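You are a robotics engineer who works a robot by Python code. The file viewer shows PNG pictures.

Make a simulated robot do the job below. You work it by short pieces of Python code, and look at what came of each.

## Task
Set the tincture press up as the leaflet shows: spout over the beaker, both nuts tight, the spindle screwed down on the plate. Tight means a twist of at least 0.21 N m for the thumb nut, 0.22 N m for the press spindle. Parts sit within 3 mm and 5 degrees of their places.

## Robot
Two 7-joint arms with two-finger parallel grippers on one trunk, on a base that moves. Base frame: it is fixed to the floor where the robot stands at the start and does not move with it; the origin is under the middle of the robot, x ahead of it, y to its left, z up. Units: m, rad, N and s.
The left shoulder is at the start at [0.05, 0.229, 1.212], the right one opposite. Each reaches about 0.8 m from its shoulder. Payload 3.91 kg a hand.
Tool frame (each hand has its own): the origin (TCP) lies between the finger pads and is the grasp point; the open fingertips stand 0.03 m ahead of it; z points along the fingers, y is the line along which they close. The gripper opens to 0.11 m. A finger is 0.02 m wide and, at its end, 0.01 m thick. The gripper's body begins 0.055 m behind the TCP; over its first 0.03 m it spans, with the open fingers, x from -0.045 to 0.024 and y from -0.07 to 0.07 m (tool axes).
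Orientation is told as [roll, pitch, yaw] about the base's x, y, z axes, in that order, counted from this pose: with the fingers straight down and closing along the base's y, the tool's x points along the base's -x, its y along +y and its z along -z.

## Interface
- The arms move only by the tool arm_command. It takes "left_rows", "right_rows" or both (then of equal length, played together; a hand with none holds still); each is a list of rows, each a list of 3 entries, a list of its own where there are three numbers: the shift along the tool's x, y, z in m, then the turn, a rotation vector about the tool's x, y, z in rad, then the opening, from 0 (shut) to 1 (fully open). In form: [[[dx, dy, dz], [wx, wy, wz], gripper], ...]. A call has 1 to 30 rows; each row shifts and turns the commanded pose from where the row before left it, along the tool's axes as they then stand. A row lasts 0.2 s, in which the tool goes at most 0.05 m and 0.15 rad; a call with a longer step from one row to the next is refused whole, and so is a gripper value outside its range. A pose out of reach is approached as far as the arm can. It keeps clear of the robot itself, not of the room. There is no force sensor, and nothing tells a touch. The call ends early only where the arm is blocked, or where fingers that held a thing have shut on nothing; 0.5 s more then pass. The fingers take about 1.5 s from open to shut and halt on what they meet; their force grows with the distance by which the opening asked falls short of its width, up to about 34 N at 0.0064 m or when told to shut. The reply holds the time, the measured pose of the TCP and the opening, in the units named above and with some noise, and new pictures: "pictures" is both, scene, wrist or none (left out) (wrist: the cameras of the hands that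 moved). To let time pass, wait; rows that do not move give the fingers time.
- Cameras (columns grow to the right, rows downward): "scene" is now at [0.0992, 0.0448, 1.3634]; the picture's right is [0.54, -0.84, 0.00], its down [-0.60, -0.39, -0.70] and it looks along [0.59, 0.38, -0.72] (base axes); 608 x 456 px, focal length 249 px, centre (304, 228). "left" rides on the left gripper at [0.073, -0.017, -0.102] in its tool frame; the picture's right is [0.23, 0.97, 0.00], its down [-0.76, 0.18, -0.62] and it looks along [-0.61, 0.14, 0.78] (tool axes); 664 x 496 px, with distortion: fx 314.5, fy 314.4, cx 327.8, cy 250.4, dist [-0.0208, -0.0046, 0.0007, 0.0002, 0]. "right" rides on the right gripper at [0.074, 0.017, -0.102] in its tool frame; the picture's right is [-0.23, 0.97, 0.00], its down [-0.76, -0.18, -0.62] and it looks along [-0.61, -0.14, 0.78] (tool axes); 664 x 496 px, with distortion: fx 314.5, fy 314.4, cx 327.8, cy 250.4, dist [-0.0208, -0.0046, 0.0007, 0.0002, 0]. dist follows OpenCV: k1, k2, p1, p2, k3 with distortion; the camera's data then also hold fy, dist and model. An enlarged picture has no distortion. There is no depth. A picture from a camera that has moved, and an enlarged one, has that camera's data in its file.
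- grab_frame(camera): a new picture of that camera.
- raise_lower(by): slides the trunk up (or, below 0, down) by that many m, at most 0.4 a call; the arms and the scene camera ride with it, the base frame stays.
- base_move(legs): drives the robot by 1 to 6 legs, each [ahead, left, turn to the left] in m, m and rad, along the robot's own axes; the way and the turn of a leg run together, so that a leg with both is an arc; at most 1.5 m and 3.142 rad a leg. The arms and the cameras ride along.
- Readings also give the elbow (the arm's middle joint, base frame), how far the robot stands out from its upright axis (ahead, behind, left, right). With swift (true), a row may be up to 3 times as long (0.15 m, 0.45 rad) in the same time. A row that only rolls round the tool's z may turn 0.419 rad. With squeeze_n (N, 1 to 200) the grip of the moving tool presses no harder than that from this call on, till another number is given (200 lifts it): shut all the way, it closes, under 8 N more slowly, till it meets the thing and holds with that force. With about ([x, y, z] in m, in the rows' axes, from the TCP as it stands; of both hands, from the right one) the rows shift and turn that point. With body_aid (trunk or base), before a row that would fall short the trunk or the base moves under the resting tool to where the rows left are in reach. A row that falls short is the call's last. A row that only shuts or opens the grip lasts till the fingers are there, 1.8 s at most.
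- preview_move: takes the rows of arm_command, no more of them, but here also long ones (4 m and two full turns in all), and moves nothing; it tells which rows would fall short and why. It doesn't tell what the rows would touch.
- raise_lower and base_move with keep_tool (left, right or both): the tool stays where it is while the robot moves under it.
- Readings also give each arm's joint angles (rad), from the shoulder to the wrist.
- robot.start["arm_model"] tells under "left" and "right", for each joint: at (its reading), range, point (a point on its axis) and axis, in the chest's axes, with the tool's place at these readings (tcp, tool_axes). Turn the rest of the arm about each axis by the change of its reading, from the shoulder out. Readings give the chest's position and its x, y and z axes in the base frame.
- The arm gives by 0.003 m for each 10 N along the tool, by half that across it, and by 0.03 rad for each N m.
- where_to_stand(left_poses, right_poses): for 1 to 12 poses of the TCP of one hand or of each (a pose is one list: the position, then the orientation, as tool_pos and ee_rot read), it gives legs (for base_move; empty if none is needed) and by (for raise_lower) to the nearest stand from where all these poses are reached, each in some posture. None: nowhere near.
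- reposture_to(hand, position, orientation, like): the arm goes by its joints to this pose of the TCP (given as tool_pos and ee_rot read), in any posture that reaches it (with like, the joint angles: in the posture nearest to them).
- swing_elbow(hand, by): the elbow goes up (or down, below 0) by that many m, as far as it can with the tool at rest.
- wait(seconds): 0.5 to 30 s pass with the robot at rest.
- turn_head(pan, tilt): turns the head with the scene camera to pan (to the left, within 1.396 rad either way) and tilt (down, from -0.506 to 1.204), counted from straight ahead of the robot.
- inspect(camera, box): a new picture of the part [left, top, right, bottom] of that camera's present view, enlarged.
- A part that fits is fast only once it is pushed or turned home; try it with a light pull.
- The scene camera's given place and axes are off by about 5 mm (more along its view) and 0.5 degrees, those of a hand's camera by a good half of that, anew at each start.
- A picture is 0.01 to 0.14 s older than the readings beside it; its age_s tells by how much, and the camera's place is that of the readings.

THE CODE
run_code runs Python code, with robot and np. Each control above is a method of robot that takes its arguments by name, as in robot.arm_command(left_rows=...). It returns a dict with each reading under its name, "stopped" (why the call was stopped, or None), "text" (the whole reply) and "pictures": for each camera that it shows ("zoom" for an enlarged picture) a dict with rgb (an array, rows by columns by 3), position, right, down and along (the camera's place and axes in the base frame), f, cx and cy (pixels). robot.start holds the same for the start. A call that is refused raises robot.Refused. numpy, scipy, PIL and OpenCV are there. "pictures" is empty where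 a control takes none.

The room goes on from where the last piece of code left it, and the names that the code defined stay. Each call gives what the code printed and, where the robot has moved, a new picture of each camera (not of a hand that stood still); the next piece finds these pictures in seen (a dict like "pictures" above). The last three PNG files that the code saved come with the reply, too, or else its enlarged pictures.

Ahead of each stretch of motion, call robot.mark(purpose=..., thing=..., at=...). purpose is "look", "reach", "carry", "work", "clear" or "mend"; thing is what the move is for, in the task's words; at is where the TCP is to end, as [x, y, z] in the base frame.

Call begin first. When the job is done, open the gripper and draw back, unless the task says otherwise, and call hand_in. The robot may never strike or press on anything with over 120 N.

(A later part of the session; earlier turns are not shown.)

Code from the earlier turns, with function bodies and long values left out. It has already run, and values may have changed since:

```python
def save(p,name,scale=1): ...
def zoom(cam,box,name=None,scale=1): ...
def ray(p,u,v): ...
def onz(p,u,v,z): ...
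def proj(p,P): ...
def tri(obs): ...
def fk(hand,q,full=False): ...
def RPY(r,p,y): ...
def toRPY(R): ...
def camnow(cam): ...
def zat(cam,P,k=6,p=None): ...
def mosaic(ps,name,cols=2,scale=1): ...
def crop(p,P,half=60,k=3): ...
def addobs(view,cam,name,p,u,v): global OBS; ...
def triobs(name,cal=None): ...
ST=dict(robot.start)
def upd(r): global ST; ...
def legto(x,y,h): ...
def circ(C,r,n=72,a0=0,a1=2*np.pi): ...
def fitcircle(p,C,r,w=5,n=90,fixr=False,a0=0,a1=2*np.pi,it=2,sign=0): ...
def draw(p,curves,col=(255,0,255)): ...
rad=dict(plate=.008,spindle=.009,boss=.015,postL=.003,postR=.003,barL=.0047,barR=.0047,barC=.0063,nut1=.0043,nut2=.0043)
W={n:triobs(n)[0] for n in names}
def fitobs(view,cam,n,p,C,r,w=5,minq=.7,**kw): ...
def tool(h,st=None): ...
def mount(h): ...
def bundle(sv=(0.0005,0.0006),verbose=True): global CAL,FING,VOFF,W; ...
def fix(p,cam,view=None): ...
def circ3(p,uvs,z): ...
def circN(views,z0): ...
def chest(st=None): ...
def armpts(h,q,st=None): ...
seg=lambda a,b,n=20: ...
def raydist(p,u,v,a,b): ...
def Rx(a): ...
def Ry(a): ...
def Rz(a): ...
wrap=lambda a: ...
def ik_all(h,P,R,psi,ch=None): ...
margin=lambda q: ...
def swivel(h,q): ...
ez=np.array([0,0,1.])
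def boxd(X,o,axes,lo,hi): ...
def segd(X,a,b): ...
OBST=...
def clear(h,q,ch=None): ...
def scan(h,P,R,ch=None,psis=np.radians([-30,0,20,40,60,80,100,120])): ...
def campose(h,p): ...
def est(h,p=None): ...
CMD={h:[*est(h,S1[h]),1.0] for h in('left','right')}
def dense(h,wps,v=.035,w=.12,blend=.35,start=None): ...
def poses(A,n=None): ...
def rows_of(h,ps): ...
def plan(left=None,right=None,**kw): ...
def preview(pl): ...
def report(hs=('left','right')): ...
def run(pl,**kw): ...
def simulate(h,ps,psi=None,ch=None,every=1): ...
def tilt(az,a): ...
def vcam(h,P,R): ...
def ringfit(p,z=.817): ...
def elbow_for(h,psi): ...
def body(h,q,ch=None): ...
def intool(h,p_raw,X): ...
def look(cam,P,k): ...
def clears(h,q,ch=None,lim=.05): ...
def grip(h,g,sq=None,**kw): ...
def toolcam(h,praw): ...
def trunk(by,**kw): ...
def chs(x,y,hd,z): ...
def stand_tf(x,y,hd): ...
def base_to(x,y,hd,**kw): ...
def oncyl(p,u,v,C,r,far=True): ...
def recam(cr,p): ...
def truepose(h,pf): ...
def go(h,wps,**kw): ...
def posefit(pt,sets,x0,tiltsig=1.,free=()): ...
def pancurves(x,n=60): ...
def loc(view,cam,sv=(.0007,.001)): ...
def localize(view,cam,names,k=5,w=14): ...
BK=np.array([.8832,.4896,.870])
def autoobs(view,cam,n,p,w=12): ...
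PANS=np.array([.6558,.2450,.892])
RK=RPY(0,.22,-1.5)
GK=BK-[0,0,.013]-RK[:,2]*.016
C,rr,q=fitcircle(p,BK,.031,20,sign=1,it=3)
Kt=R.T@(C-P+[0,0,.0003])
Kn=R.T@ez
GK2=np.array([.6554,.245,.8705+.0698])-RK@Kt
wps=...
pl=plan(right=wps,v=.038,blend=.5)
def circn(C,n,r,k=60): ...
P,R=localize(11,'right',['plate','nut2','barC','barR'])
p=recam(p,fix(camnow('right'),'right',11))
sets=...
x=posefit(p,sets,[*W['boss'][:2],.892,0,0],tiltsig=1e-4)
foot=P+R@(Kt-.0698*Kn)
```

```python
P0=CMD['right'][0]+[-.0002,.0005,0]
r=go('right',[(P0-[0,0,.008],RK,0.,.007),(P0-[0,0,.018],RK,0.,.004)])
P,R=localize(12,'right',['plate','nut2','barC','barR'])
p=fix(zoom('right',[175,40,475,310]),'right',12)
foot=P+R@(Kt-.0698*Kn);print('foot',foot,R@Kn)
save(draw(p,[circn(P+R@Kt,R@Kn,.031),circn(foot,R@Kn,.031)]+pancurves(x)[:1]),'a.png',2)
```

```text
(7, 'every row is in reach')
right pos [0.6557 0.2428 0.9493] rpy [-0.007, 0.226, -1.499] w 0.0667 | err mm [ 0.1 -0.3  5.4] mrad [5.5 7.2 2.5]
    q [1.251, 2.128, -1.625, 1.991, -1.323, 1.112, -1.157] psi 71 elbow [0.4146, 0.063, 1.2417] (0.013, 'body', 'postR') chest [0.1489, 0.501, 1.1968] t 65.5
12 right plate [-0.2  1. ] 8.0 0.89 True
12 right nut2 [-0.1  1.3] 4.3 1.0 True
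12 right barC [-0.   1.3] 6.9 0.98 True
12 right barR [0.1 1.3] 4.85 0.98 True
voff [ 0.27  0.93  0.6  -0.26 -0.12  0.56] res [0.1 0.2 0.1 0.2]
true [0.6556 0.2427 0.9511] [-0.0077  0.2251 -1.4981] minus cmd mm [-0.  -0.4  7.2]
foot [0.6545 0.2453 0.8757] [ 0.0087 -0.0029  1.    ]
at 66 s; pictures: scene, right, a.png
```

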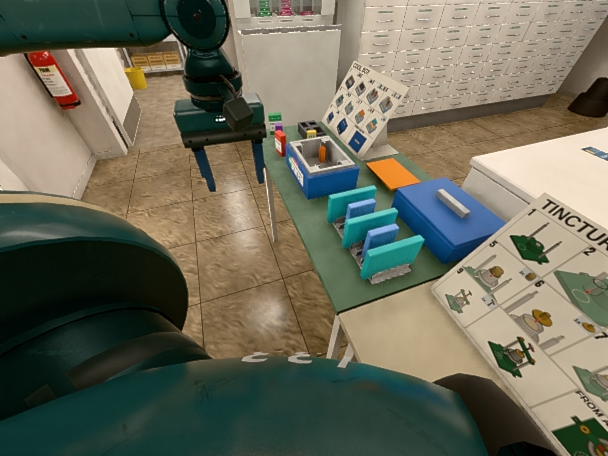

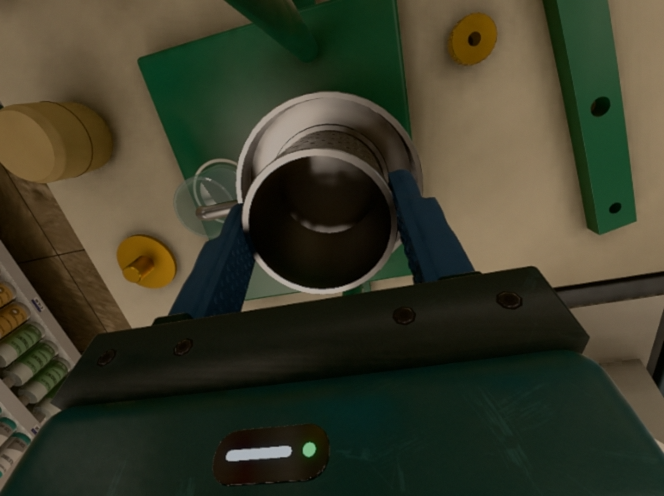

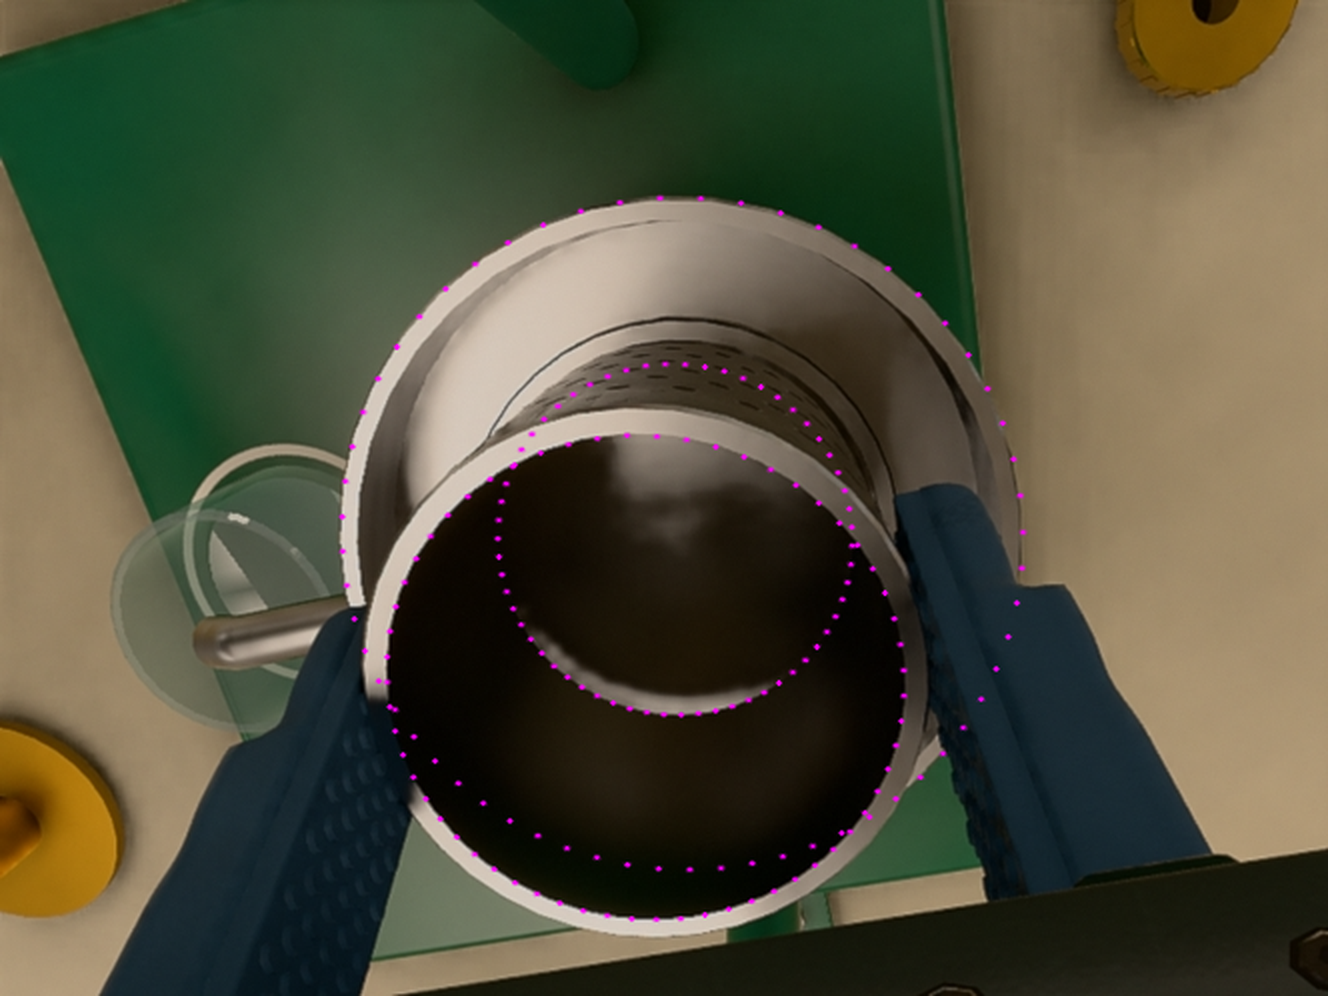

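```python
robot.mark(purpose='mend',thing='perforated basket',at=[.6566,.243,.945])
P0=CMD['right'][0].copy()
r=run({'right':[(P0+[0,0,.004],RK,0.),(P0+[.0004,0,.0075],RK,0.),(P0+[.0009,0,.0078],RK,0.)]})
P,R=localize(13,'right',['plate','nut2','barC','barR'])
p=fix(zoom('right',[255,110,405,240]),'right',13)
foot=P+R@(Kt-.0698*Kn);print('foot',foot,R@Kn)
def bright(p,g=.6):
    q=dict(p);q['rgb']=(255*(p['rgb']/255.)**g).astype(np.uint8);return q
save(draw(bright(p),[circn(foot,R@Kn,.031),circ(x[:3]-[0,0,.016],.0374)]),'a.png',2)
```

```text
right pos [0.6563 0.2407 0.9496] rpy [0.002, 0.221, -1.494] w 0.0667 | err mm [-0.2 -2.4 -2.1] mrad [ 1.1 -1.9  5.6]
    q [1.248, 2.133, -1.621, 2.002, -1.332, 1.103, -1.15] psi 71 elbow [0.4154, 0.0618, 1.2444] (0.012, 'body', 'postR') chest [0.1503, 0.4991, 1.1968] t 66.3
13 right plate [0.5 0.3] 8.0 0.91 True
13 right nut2 [ 0.1 -0.1] 4.3 1.0 True
13 right barC [ 0.4 -0.2] 6.9 0.99 True
13 right barR [ 0.7 -0.4] 4.85 0.99 True
voff [ 0.24  0.   -0.01  0.09 -1.32 -1.21] res [0.6 1.  0.1 1.1]
true [0.6559 0.2428 0.9507] [ 0.0017  0.2197 -1.4963] minus cmd mm [-0.6 -0.4 -1. ]
foot [0.6556 0.245  0.8753] [-0.0009  0.0018  1.    ]
at 66 s; pictures: scene, a.png
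```

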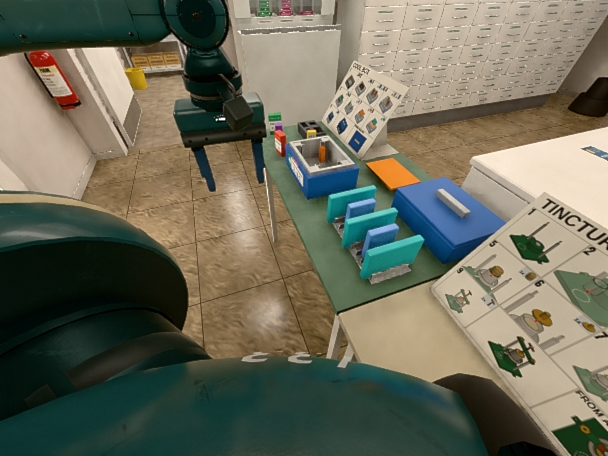

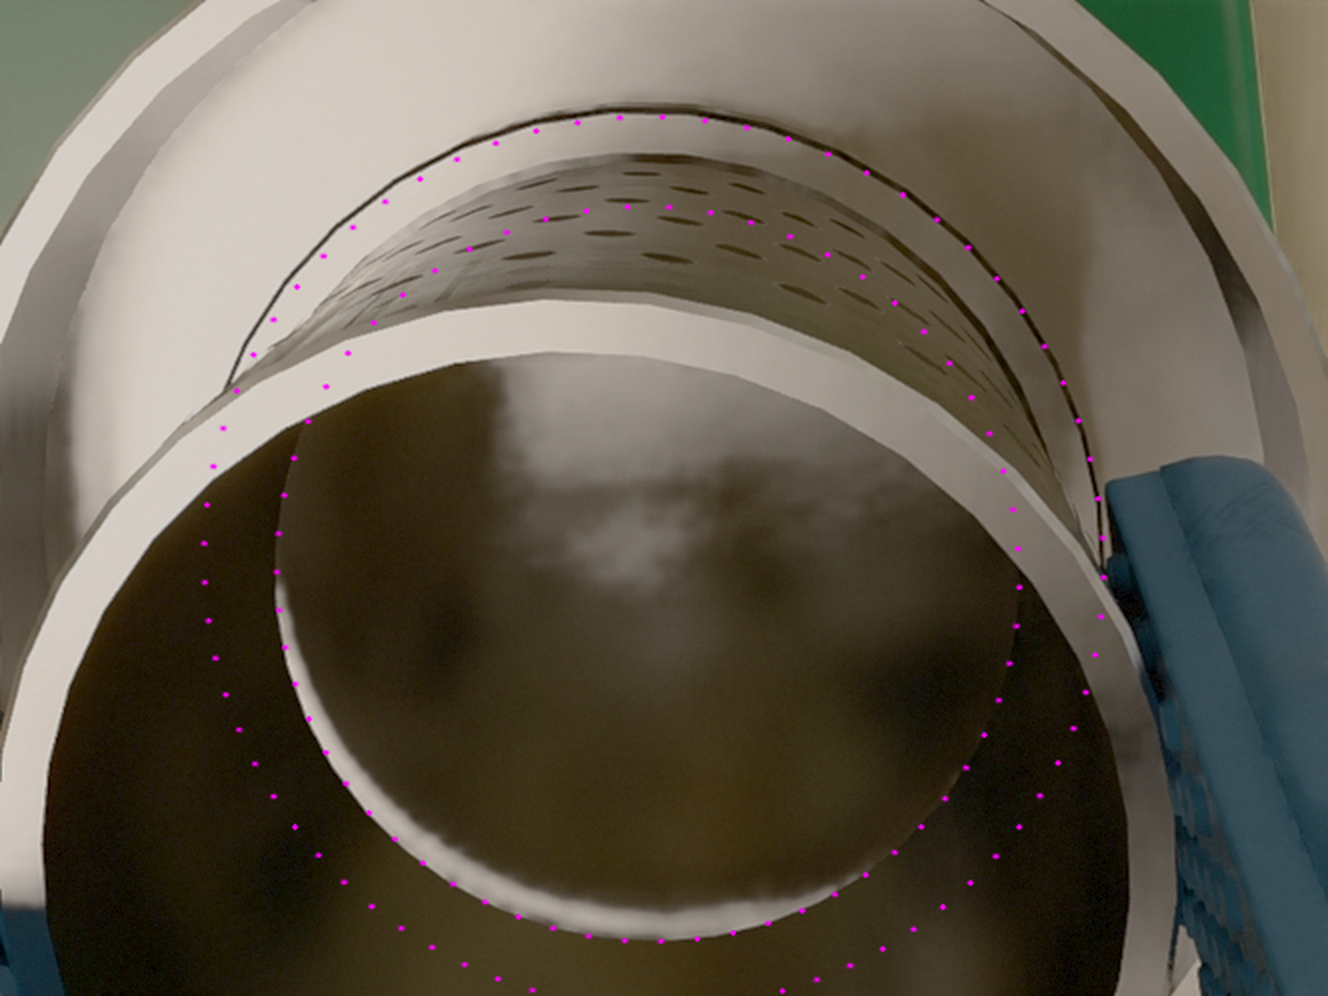

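```python
print(circ3(p,np.array([(650,114),(400,186),(240,366),(900,196),(1075,420),(1100,540),(300,275),(1000,285)])/2,.8758))
P0=CMD['right'][0].copy()+[.0002,0,0]
r=run({'right':[(P0-[0,0,.0015],RK,0.),(P0-[0,0,.0035],RK,0.)]})
P,R=est('right');print(P,P-CMD['right'][0])
if P[2]-CMD['right'][0][2]<.0015:
    r=run({'right':[(P0-[0,0,.006],RK,0.),(P0-[0,0,.008],RK,0.)]})
P,R=localize(14,'right',['plate','nut2','barC','barR'])
p=fix(zoom('right',[255,110,405,240]),'right',14)
foot=P+R@(Kt-.0698*Kn);print('foot',foot,R@Kn)
save(draw(bright(p),[circn(foot,R@Kn,.031),circ(x[:3]-[0,0,.016],.0374)]),'a.png',2)
```

```text
(array([0.6555, 0.2451, 0.8758]), np.float64(0.03758689829419541))
right pos [0.6564 0.2425 0.9476] rpy [-0.001, 0.219, -1.495] w 0.0667 | err mm [-0.3 -0.6 -0.6] mrad [-1.1  0.9  5.2]
    q [1.244, 2.126, -1.625, 2.002, -1.337, 1.098, -1.145] psi 71 elbow [0.4158, 0.0658, 1.2441] (0.013, 'body', 'postR') chest [0.1501, 0.4989, 1.1971] t 67.1
[0.6563 0.2431 0.9484] [-0.0004 -0.      0.0002]
right pos [0.6559 0.2432 0.9452] rpy [-0.001, 0.219, -1.495] w 0.0667 | err mm [-0.8  0.1  1.5] mrad [-1.1  0.9  5.2]
    q [1.243, 2.121, -1.634, 2.0, -1.34, 1.089, -1.143] psi 71 elbow [0.418, 0.0631, 1.2433] (0.013, 'body', 'postR') chest [0.1499, 0.4989, 1.1971] t 67.6
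14 right plate [1.3 2.5] 8.0 0.92 True
14 right nut2 [0.3 1.9] 4.3 1.0 True
14 right barC [0.3 2. ] 6.9 0.99 True
14 right barR [0.2 2.1] 4.85 0.98 True
voff [-0.01  1.97  0.3  -0.52 -0.79 -0.62] res [0.4 0.6 0.3 0.3]
true [0.6561 0.2436 0.9459] [ 0.0007  0.2172 -1.4961] minus cmd mm [-0.6  0.5  2.2]
foot [0.6557 0.2457 0.8705] [-0.0001  0.0044  1.    ]
at 68 s; pictures: scene, right, a.png
```

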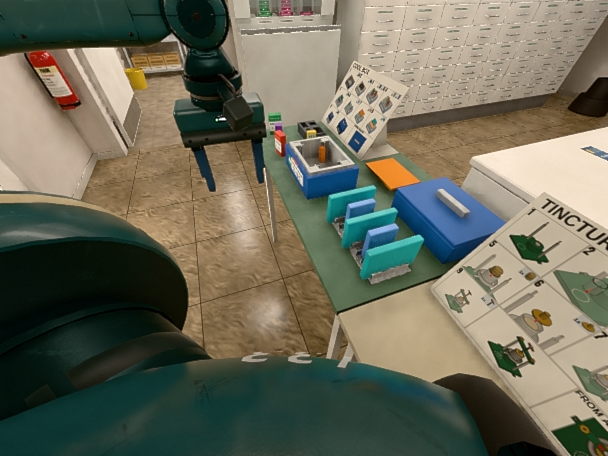

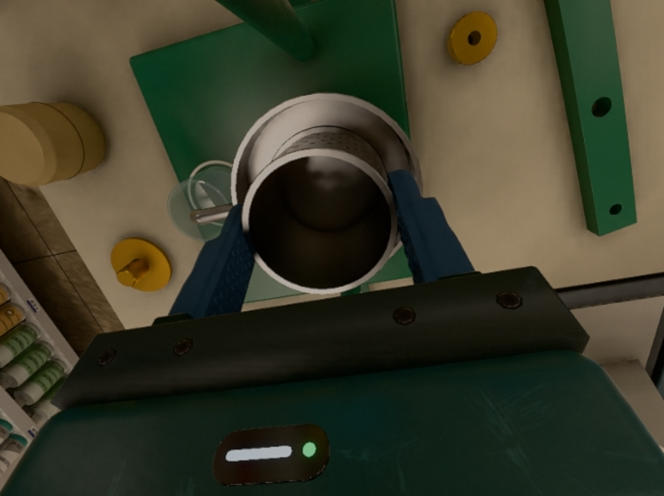

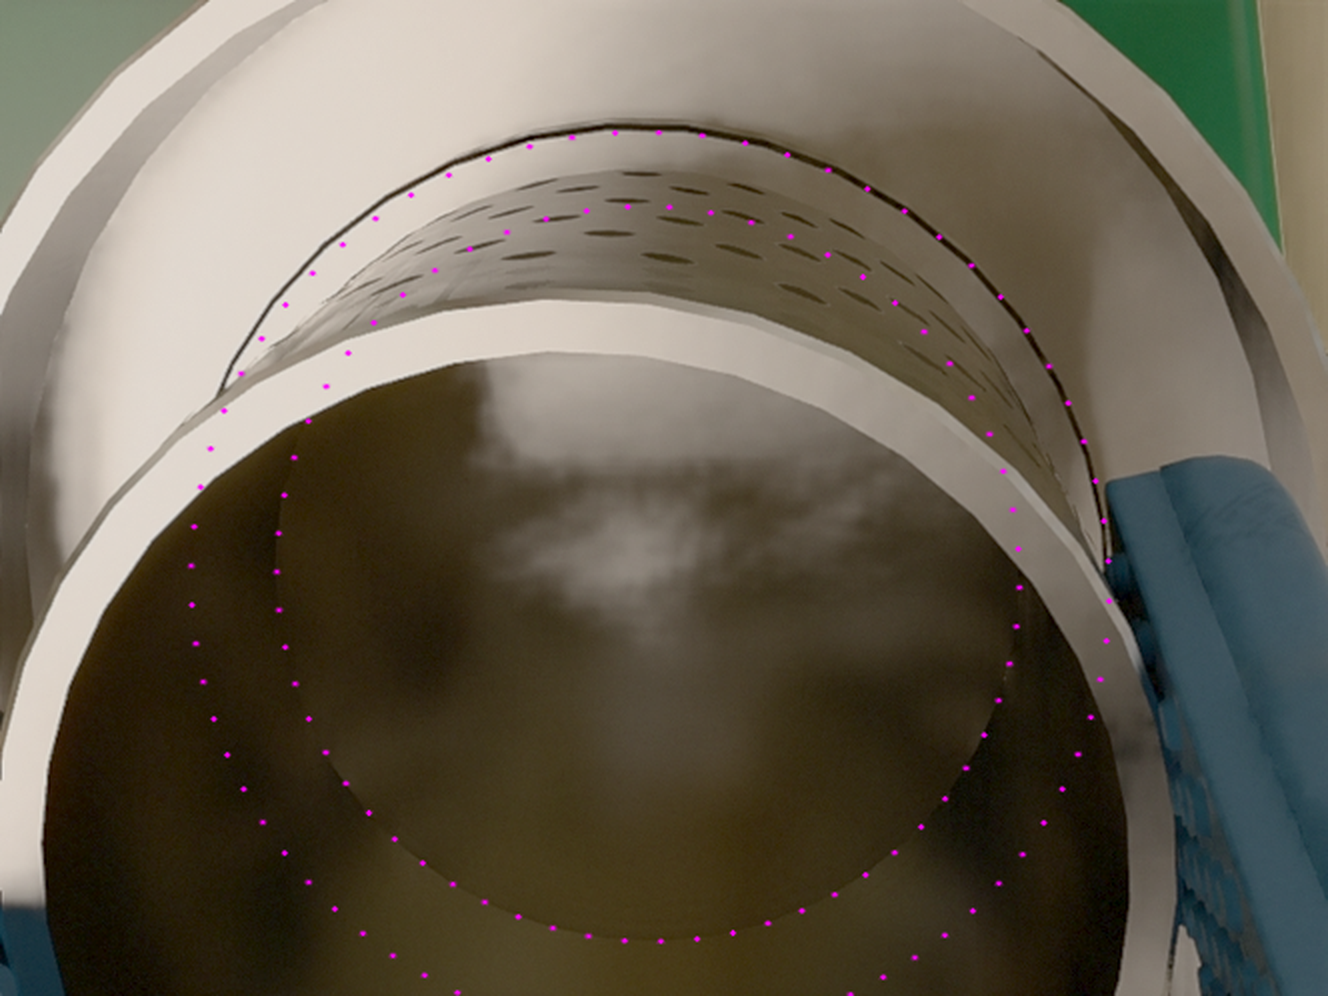

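```python
RV=RPY(0,0,-1.5);P0=CMD['right'][0].copy()
robot.mark(purpose='clear',thing='perforated basket',at=[.62,.255,1.06])
r=run({'right':[(P0+[0,0,.001],RK,0.),(P0+[0,0,.001],RK,.78)]})
r=go('right',[(P0+[0,0,.06],RK,.78,.025),([.62,.255,1.06],RV,.76)])
robot.mark(purpose='reach',thing='herb bag',at=[.445,.30,.877])
r=base_to(.15,.36,np.radians(10),keep_tool='right')
r=upd(robot.turn_head(pan=-.6,tilt=.75))
```

```text
right pos [0.6568 0.2442 0.9461] rpy [0.001, 0.219, -1.495] w 0.0855 | err mm [0.1 1.1 1.4] mrad [-0.9 -1.   4.8]
    q [1.241, 2.121, -1.632, 2.002, -1.342, 1.087, -1.141] psi 71 elbow [0.4172, 0.0638, 1.2415] (0.014, 'body', 'postR') chest [0.15, 0.4991, 1.1971] t 68.4
(8, 'every row is in reach')
right pos [0.6193 0.2559 1.0598] rpy [0.004, 0.004, -1.499] w 0.0825 | err mm [-0.7  0.9 -0.2] mrad [ 4.3 -3.7  1. ]
    q [1.189, 2.232, -1.19, 2.231, -1.342, 1.482, -0.89] psi 80 elbow [0.39, 0.0627, 1.2725] (0.106, 'body', 'postL') chest [0.1507, 0.4998, 1.1988] t 70.3
[-0.06198701234530459, -0.12726964955441253, -0.5473921951173979] None [0.1473, 0.3658, 0.153]
left pos [0.4155 0.7354 1.1314] rpy [0.001, -0.002, 1.026] w 0.0684 | err mm [-1.7 -2.   2.7] mrad [ 2.2 -0.2 -3. ]
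    q [-0.185, 1.958, 0.459, 2.189, 2.025, -1.552, 1.609] psi 77 elbow [0.1555, 0.888, 1.3184] (0.288, 'body', 'leaflet') chest [0.1459, 0.365, 1.1982] t 75.5
right pos [0.6142 0.2504 1.061 ] rpy [-0.001, 0.002, -1.519] w 0.0825 | err mm [-5.8 -4.6  1. ] mrad [  1.9   1.1 -19. ]
    q [1.293, 0.712, -1.042, 1.843, -1.691, 1.953, -0.414] psi 112 elbow [0.4946, -0.0023, 1.1414] (0.105, 'body', 'postR') chest [0.1459, 0.365, 1.1982] t 75.5
at 77 s; pictures: scene, right, left
```

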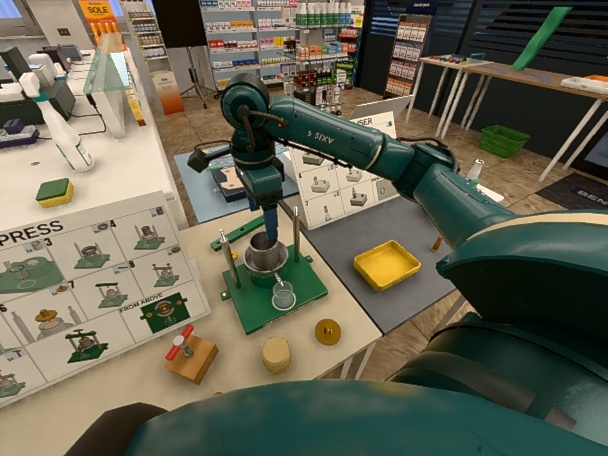

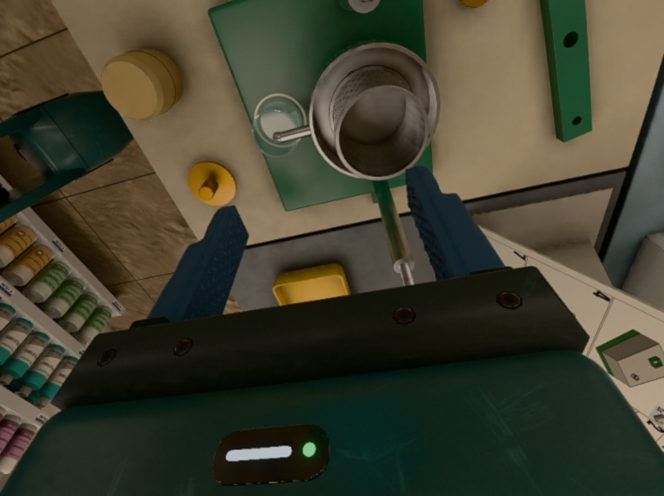

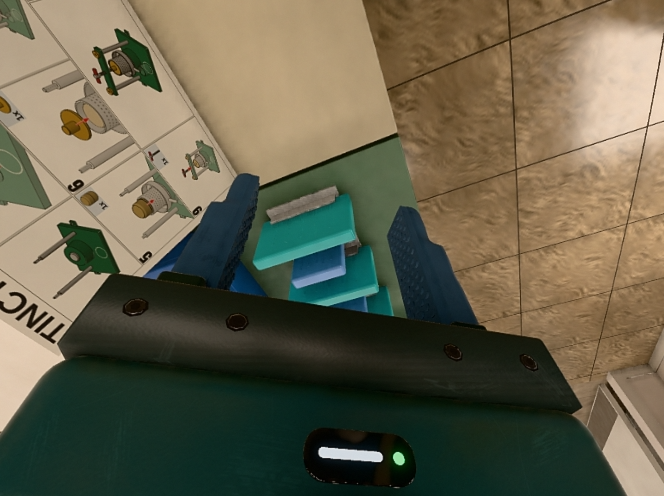

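```python
rad['bag']=.0239;W['bag']=np.array([.4453,.3008,.8625]);rad['bk']=.031;W['bk']=np.array([.6556,.2455,.9403])
P,R=localize(15,'right',['plate','barC','barR','bag'])
localize(15,'scene',['plate','spindle','postL','postR','bag'],k=6)
CMD['right'][0]=P.copy();CMD['right'][1]=RPY(0,0,toRPY(R)[2]-.001)
pr=fix(look('right',W['bk'],4)['raw'],'right',15);ps=fix(look('scene',W['bk']-[.03,0,.04],5)['raw'],'scene',15)
for z in(.939,.9403,.9415): print(fitcircle(pr,[.6556,.2455,z],.031,4,sign=1),fitcircle(ps,[.6556,.2455,z],.031,3,sign=1))
pb=fix(look('right',W['bag']-[0,0,.03],5)['raw'],'right',15);pb2=fix(look('scene',W['bag']-[0,0,.03],6)['raw'],'scene',15)
cv=[circ(W['bag'],.0239,40),circ(W['bag']-[0,0,.007],.0285,40),circ(W['bag']-[0,0,.031],.029,40)]
mosaic([draw(pr,[circ(W['bk'],.031,40)]),draw(ps,[circ(W['bk'],.031,40)]),draw(pb,cv),draw(pb2,cv)],'a.png')
```

```text
15 right plate [-0.5  0.7] 8.0 0.8 True
15 right barC [-0.4  0.1] 6.9 1.0 True
15 right barR [-0.5  0.1] 4.85 1.0 True
15 right bag [-0.6  0.4] 23.9 0.93 True
voff [ 0.55  0.01  0.17 -0.49  0.39 -0.61] res [1.2 0.4 0.1 0.6]
true [0.6142 0.2504 1.0607] [ 0.0009  0.0021 -1.5215] minus cmd mm [-5.8 -4.6  0.7]
15 scene plate [0.2 0.1] 8.0 0.7 False
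15 scene spindle [0.6 0. ] 9.0 1.0 True
15 scene postL [ 0.6 -0.1] 3.0 1.0 True
15 scene postR [ 0.3 -0.2] 3.0 0.8 True
15 scene bag [ 0.4 -0.2] 23.9 0.89 True
voff [ 0.02  0.27 -0.13 -0.1  -0.01 -0.32] res [0.6 0.3 0.5 0.6]
(array([0.656 , 0.2456, 0.939 ]), np.float64(0.031062973459995334), 0.8555555555555555) (array([0.6575, 0.2457, 0.939 ]), np.float64(0.030843680495664886), 0.9)
(array([0.6559, 0.246 , 0.9403]), np.float64(0.030887801083846266), 0.8555555555555555) (array([0.6562, 0.246 , 0.9403]), np.float64(0.03076699776351936), 0.8888888888888888)
(array([0.6557, 0.2463, 0.9415]), np.float64(0.030752519251701013), 0.5222222222222223) (array([0.6551, 0.2462, 0.9415]), np.float64(0.030681484660773493), 0.8888888888888888)
at 77 s; pictures: a.png
```

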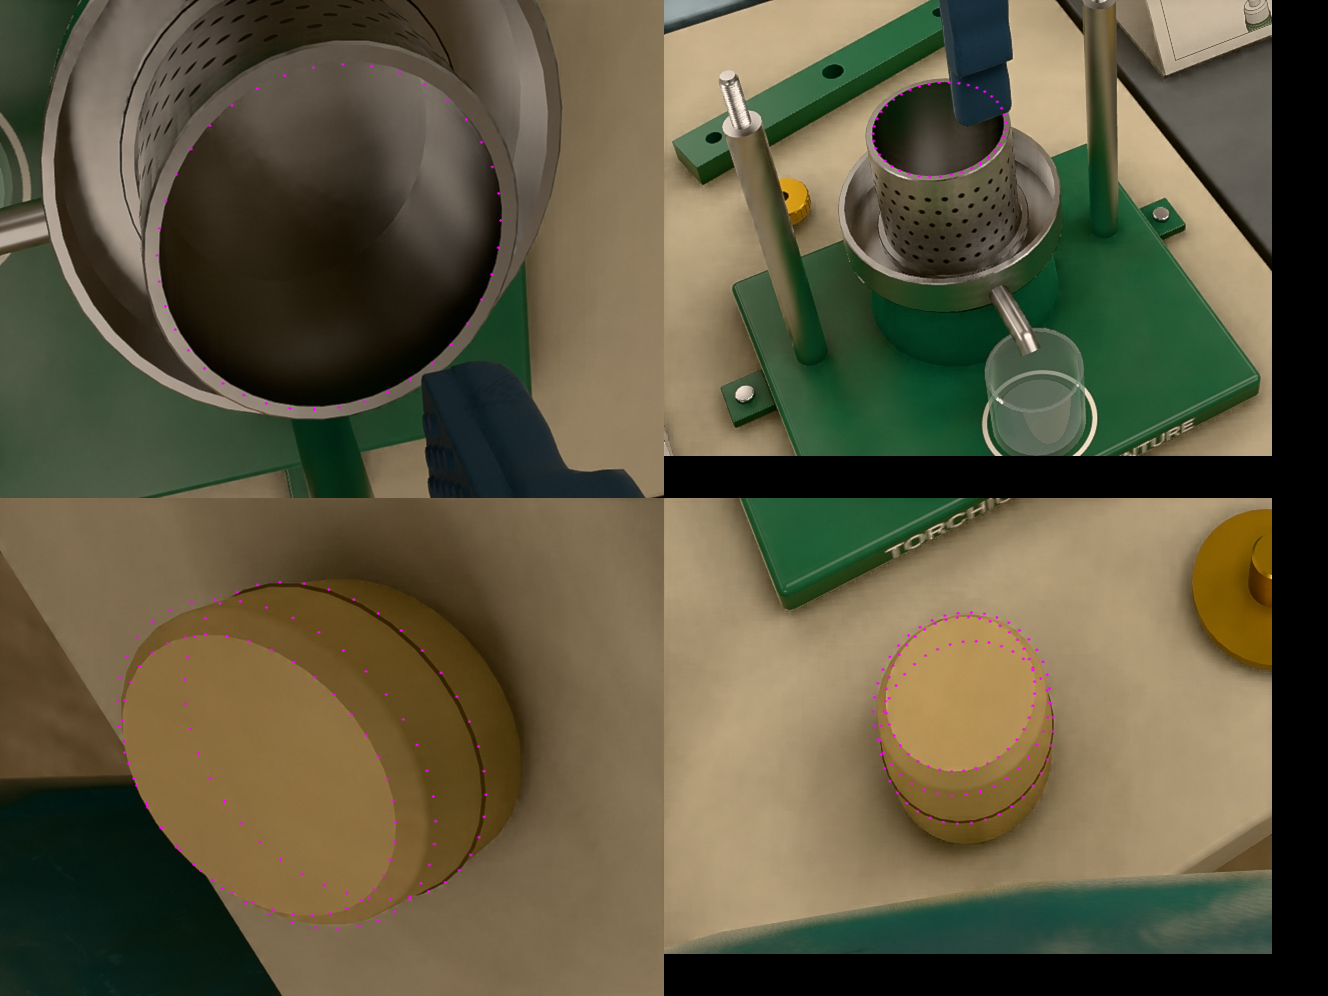

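```python
W['bk']=np.array([.6559,.2460,.9405])
OBST['stack']=lambda X:np.minimum(segd(X,np.array([.655,.245,.82]),np.array([.655,.245,.915]))-.056,segd(X,np.array([.563,.239,.82]),np.array([.563,.239,.85]))-.028)
GB=np.array([.4453,.3008,.8786])
wps=[([.47,.295,.99],RV,.72),(GB+[0,0,.035],RV,.72,.025)]
simulate('right',plan(right=wps+[(GB,RV)])['right'],every=2)
r=go('right',wps,blend=.5)
p=look('right',W['bag'],3);C,rr,q=fitcircle(p,W['bag'],.0239,14,it=3);P,R=truepose('right',p);print(C,rr,q,'bag-hand',C-P)
save(draw(p,[circ(C,rr)]),'a.png')
```

```text
0 [0.612 0.251 1.059] [ 1.29  0.71 -1.04  1.85 -1.69  1.95 -0.4 ] 0.05 (0.105, 'body', 'postR')
2 [0.568 0.265 1.038] [ 1.21  0.72 -1.04  2.02 -1.7   1.94 -0.26] 0.07 (0.085, 'body', 'postL')
4 [0.508 0.283 1.008] [ 1.13  0.69 -1.09  2.21 -1.74  1.91 -0.07] 0.09 (0.093, 'body', 'postL')
6 [0.465 0.296 0.972] [ 1.06  0.66 -1.19  2.32 -1.84  1.87  0.05] 0.14 (0.12, 'body', 'postL')
8 [0.45  0.3   0.925] [ 0.96  0.67 -1.3   2.32 -2.    1.79  0.06] 0.19 (0.108, 'body', 'stack')
10 [0.445 0.301 0.882] [ 0.89  0.67 -1.38  2.27 -2.13  1.71  0.02] 0.24 (0.086, 'cam', 'spindle')
11 [0.445 0.301 0.879] [ 0.88  0.67 -1.38  2.27 -2.14  1.7   0.02] 0.25 (0.084, 'cam', 'spindle')
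(13, 'every row is in reach')
right pos [0.4458 0.3007 0.913 ] rpy [-0.001, 0.0, -1.496] w 0.0795 | err mm [ 0.5 -0.1 -0.6] mrad [-0.1  1.   4. ]
    q [1.114, 0.686, -1.496, 2.316, -1.977, 1.648, 0.11] psi 103 elbow [0.4806, 0.0055, 1.0874] (0.108, 'body', 'stack') chest [0.1456, 0.3653, 1.1992] t 80.0
[0.4463 0.3012 0.8625] 0.024033988063500024 0.8666666666666667 bag-hand [-0.0008 -0.0013 -0.0523]
at 80 s; pictures: scene, right, a.png
```

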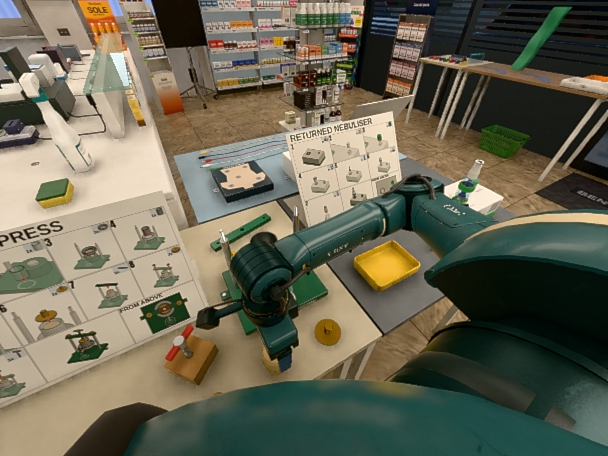

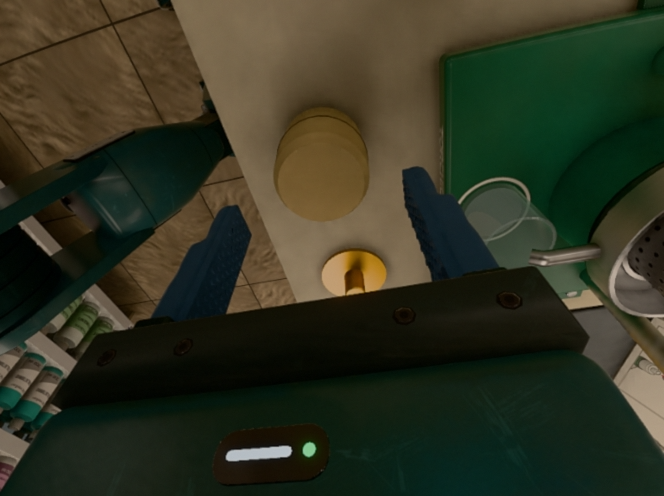

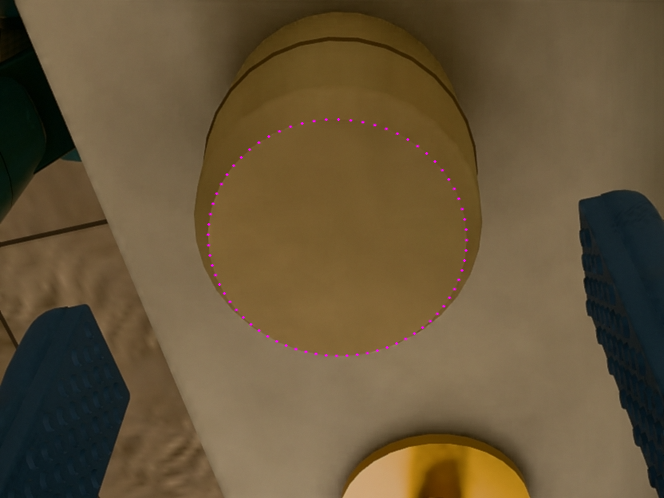

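```python
r=go('right',[(CMD['right'][0]+[-.0008,-.001,-.0357],RV,.68)],v=.02)
r=grip('right',0.,14)
p=fix(zoom('right',[215,105,435,285]),'right');BG0=p;C,rr,q=fitcircle(p,W['bag'],.024,20,it=3);P,R=truepose('right',p);print(C,rr,q,'bag-hand',C-P)
save(draw(bright(p),[circ(C,rr),circ(C-[0,0,.031],.029)]),'a.png',1.5)
```

```text
(5, 'every row is in reach')
right pos [0.445  0.3014 0.8769] rpy [-0.003, 0.0, -1.496] w 0.0747 | err mm [ 0.5  1.6 -1. ] mrad [-0.2  3.   4. ]
    q [1.047, 0.684, -1.557, 2.264, -2.084, 1.585, 0.082] psi 103 elbow [0.4743, 0.0021, 1.0714] (0.082, 'cam', 'spindle') chest [0.1456, 0.3653, 1.1992] t 81.3
right pos [0.4443 0.3011 0.8776] rpy [-0.001, 0.0, -1.496] w 0.055 | err mm [-0.2  1.3 -0.3] mrad [-0.1  1.   4. ]
    q [1.049, 0.681, -1.555, 2.264, -2.082, 1.587, 0.084] psi 104 elbow [0.4746, 0.0022, 1.0721] (0.083, 'cam', 'spindle') chest [0.1454, 0.3653, 1.1992] t 82.9
[0.4444 0.3015 0.8625] 0.023916122523810545 0.9222222222222223 bag-hand [ 0.0001 -0.002  -0.0157]
at 83 s; pictures: scene, right, a.png
```

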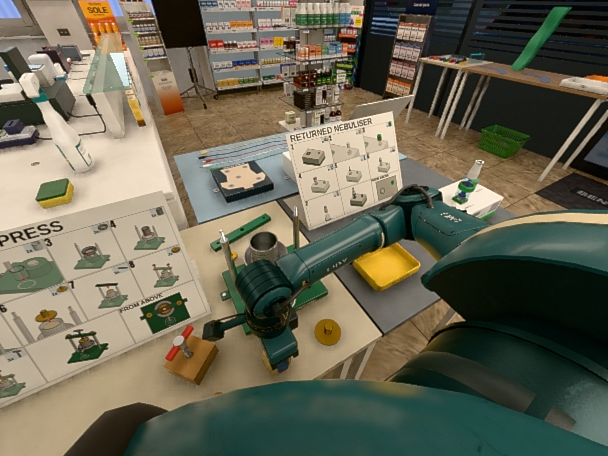

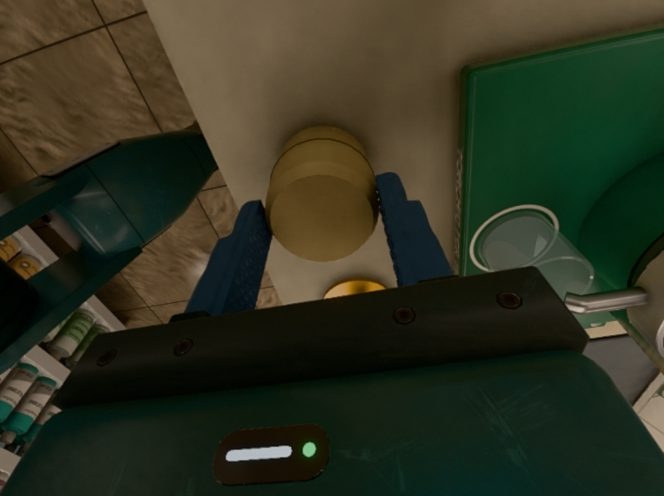

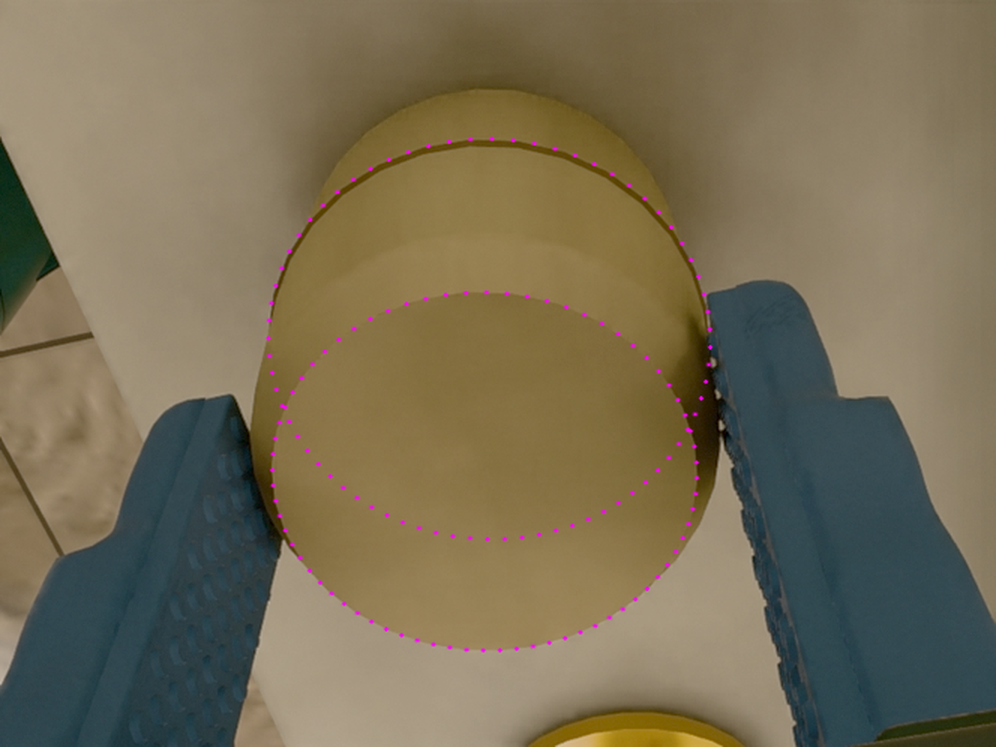

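```python
Bt=R.T@(C-P);Bn=R.T@ez
GT=W['bk']+[-.0003,-.0003,.07]-RV@Bt
robot.mark(purpose='carry',thing='herb bag',at=[float(GT[0]),float(GT[1]),.9715])
r=go('right',[([.452,.30,.94],RV,0.,.025),([.56,.27,1.048],RV),([GT[0]-.005,GT[1],1.048],RV),(GT,RV,None,.015)],blend=.5)
def bagcheck():
    global p,ps
    p=fix(zoom('right',[215,85,435,285]),'right');P,R=truepose('right',p)
    top=fitcircle(p,P+R@Bt,.0239,10,it=3);seam=fitcircle(p,P+R@(Bt-.031*Bn),.029,6,fixr=True,a0=.2,a1=2.5,sign=-1)
    ps=look('scene',W['bk']+[0,0,.03],6)
    print('hand',P,'\ntop',top,P+R@Bt,'\nseam',seam)
    cv=[circ(W['bk'],.031,40),circ(W['bk'],.034,40),circ(P+R@Bt,.0239,40),circ(P+R@(Bt-.031*Bn),.029,40)]
    mosaic([draw(bright(p),cv),draw(ps,cv)],'a.png',scale=1.2)
bagcheck()
```

```text
(16, 'every row is in reach')
right pos [0.6526 0.2476 1.0268] rpy [-0.003, 0.0, -1.496] w 0.055 | err mm [-2.9 -0.1  0.6] mrad [-0.2  3.   4. ]
    q [1.401, 0.723, -1.281, 1.686, -1.677, 1.761, -0.555] psi 102 elbow [0.5019, -0.0033, 1.1631] (0.073, 'body', 'postR') chest [0.1463, 0.3642, 1.1983] t 86.4
hand [0.6534 0.2499 1.0282] 
top (array([0.6535, 0.2479, 1.0125]), np.float64(0.02394528950644959), 0.9111111111111111) [0.6535 0.2479 1.0125] 
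seam (array([0.6533, 0.2469, 0.9815]), 0.029, 0.9555555555555556)
at 86 s; pictures: scene, right, a.png
```

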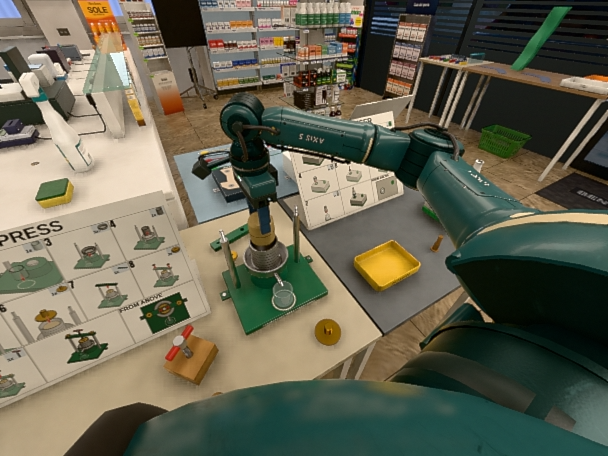

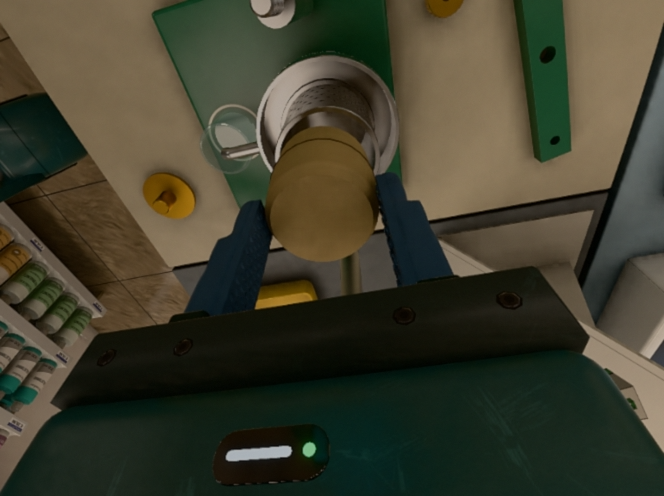

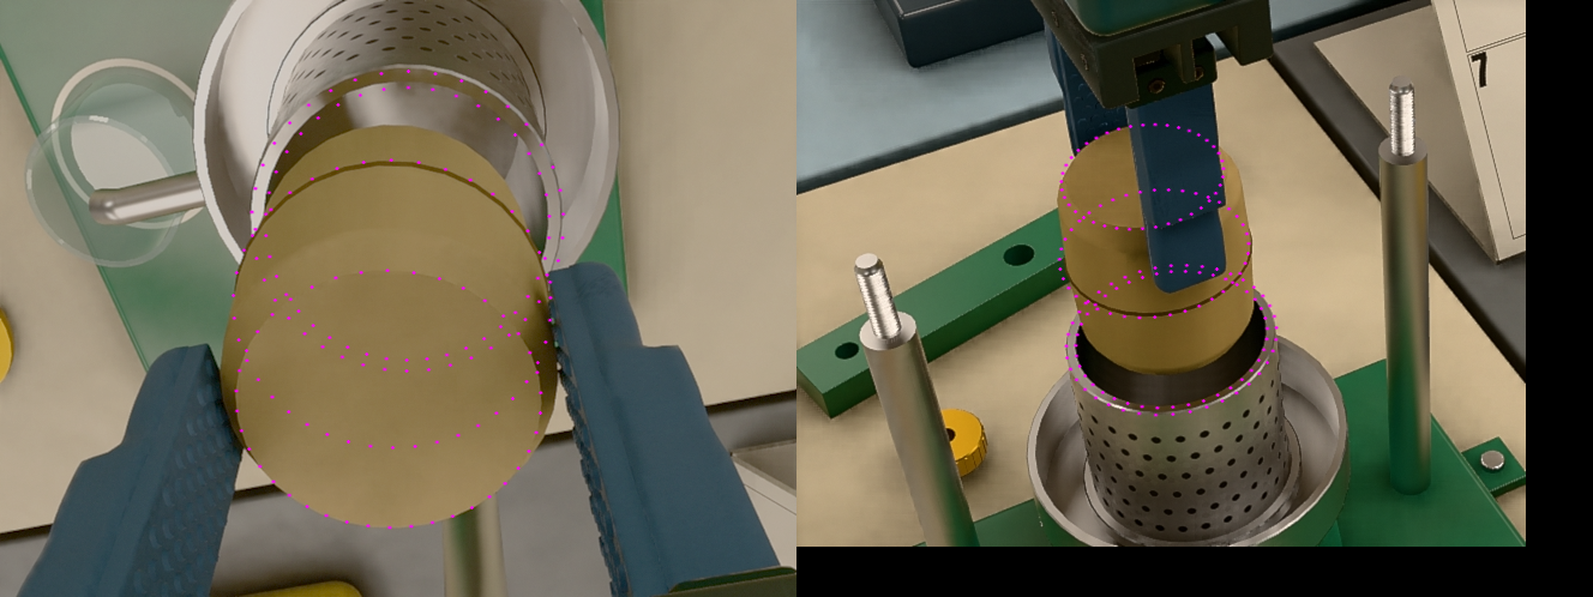

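```python
P,R=localize(16,'right',['plate','barC','barR'])
p=recam(p,fix(camnow('right'),'right',16))
print('basket',circ3(p,np.array([(400,81),(320,107),(275,160),(480,103),(535,165),(549,215)])/1.2,.9405),'bag',P+R@(Bt-.04*Bn),W['bk'])
```

```text
16 right plate [-0.4  0.6] 8.0 0.66 False
16 right barC [0.2 1.5] 6.9 1.0 True
16 right barR [0.4 1.4] 4.85 1.0 True
voff [ 0.06  0.93  0.85 -0.35 -0.42  0.4 ] res [0.7 0.7]
true [0.6532 0.2486 1.0281] [-0.002  -0.0011 -1.4939] minus cmd mm [-2.3  0.9  1.9]
basket (array([0.6551, 0.2456, 0.9405]), np.float64(0.03130981694188426)) bag [0.6533 0.2466 0.9724] [0.6559 0.246  0.9405]
at 86 s; pictures: 401_zoom.png, 403_zoom.png, 405_zoom.png
```

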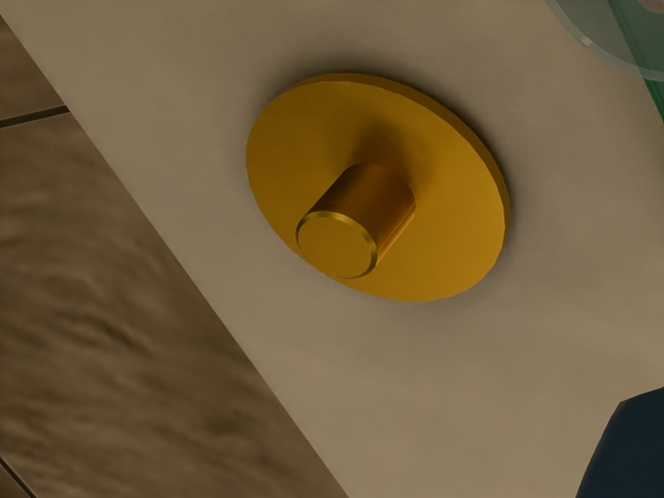

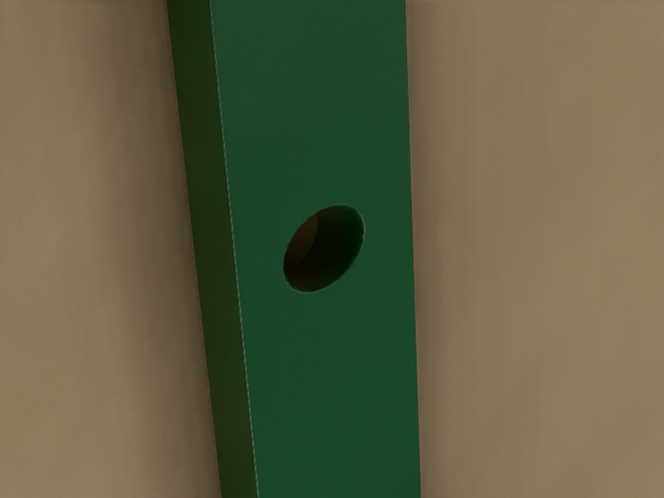

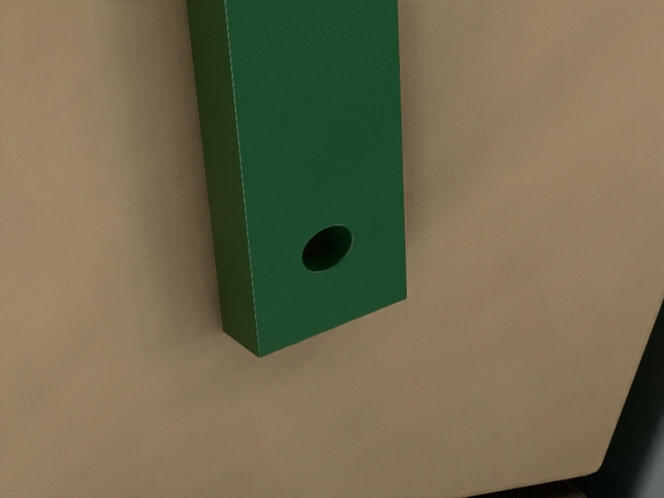

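```python
P0=CMD['right'][0]+[.0019,-.001,0]
r=go('right',[(P0-[0,0,.006],RV,0.,.007),(P0-[0,0,.0565],RV,0.,.009)])
P,R=localize(17,'right',['plate','barC','barR','nut2']);print('bag',P+R@(Bt-.04*Bn))
bagcheck()
```

```text
(10, 'every row is in reach')
right pos [0.6578 0.2485 0.9702] rpy [0.001, 0.002, -1.496] w 0.0548 | err mm [0.4 1.8 0.5] mrad [ 2.1 -0.9  4. ]
    q [1.306, 0.723, -1.328, 1.662, -1.763, 1.651, -0.581] psi 101 elbow [0.4933, -0.0036, 1.1391] (0.036, 'body', 'postR') chest [0.1462, 0.3644, 1.1984] t 88.7
17 right plate [-1.4  0.2] 8.0 0.88 True
17 right barC [1.2 0.2] 6.9 0.98 True
17 right barR [ 1.2 -0.3] 4.85 0.98 True
17 right nut2 [0.5 0.6] 4.3 0.29 False
voff [ 0.11 -0.3   1.7  -0.02  0.39 -1.05] res [0.3 0.3 0.2]
true [0.6581 0.2479 0.9706] [ 0.0009  0.0028 -1.4952] minus cmd mm [0.7 1.2 0.9]
bag [0.6583 0.246  0.9148]
hand [0.6581 0.2487 0.9721] 
top (array([0.6582, 0.2467, 0.9564]), np.float64(0.0238919749389109), 0.9) [0.6582 0.2468 0.9564] 
seam (array([0.6586, 0.2461, 0.9254]), 0.029, 0.3333333333333333)
at 89 s; pictures: scene, right, a.png
```

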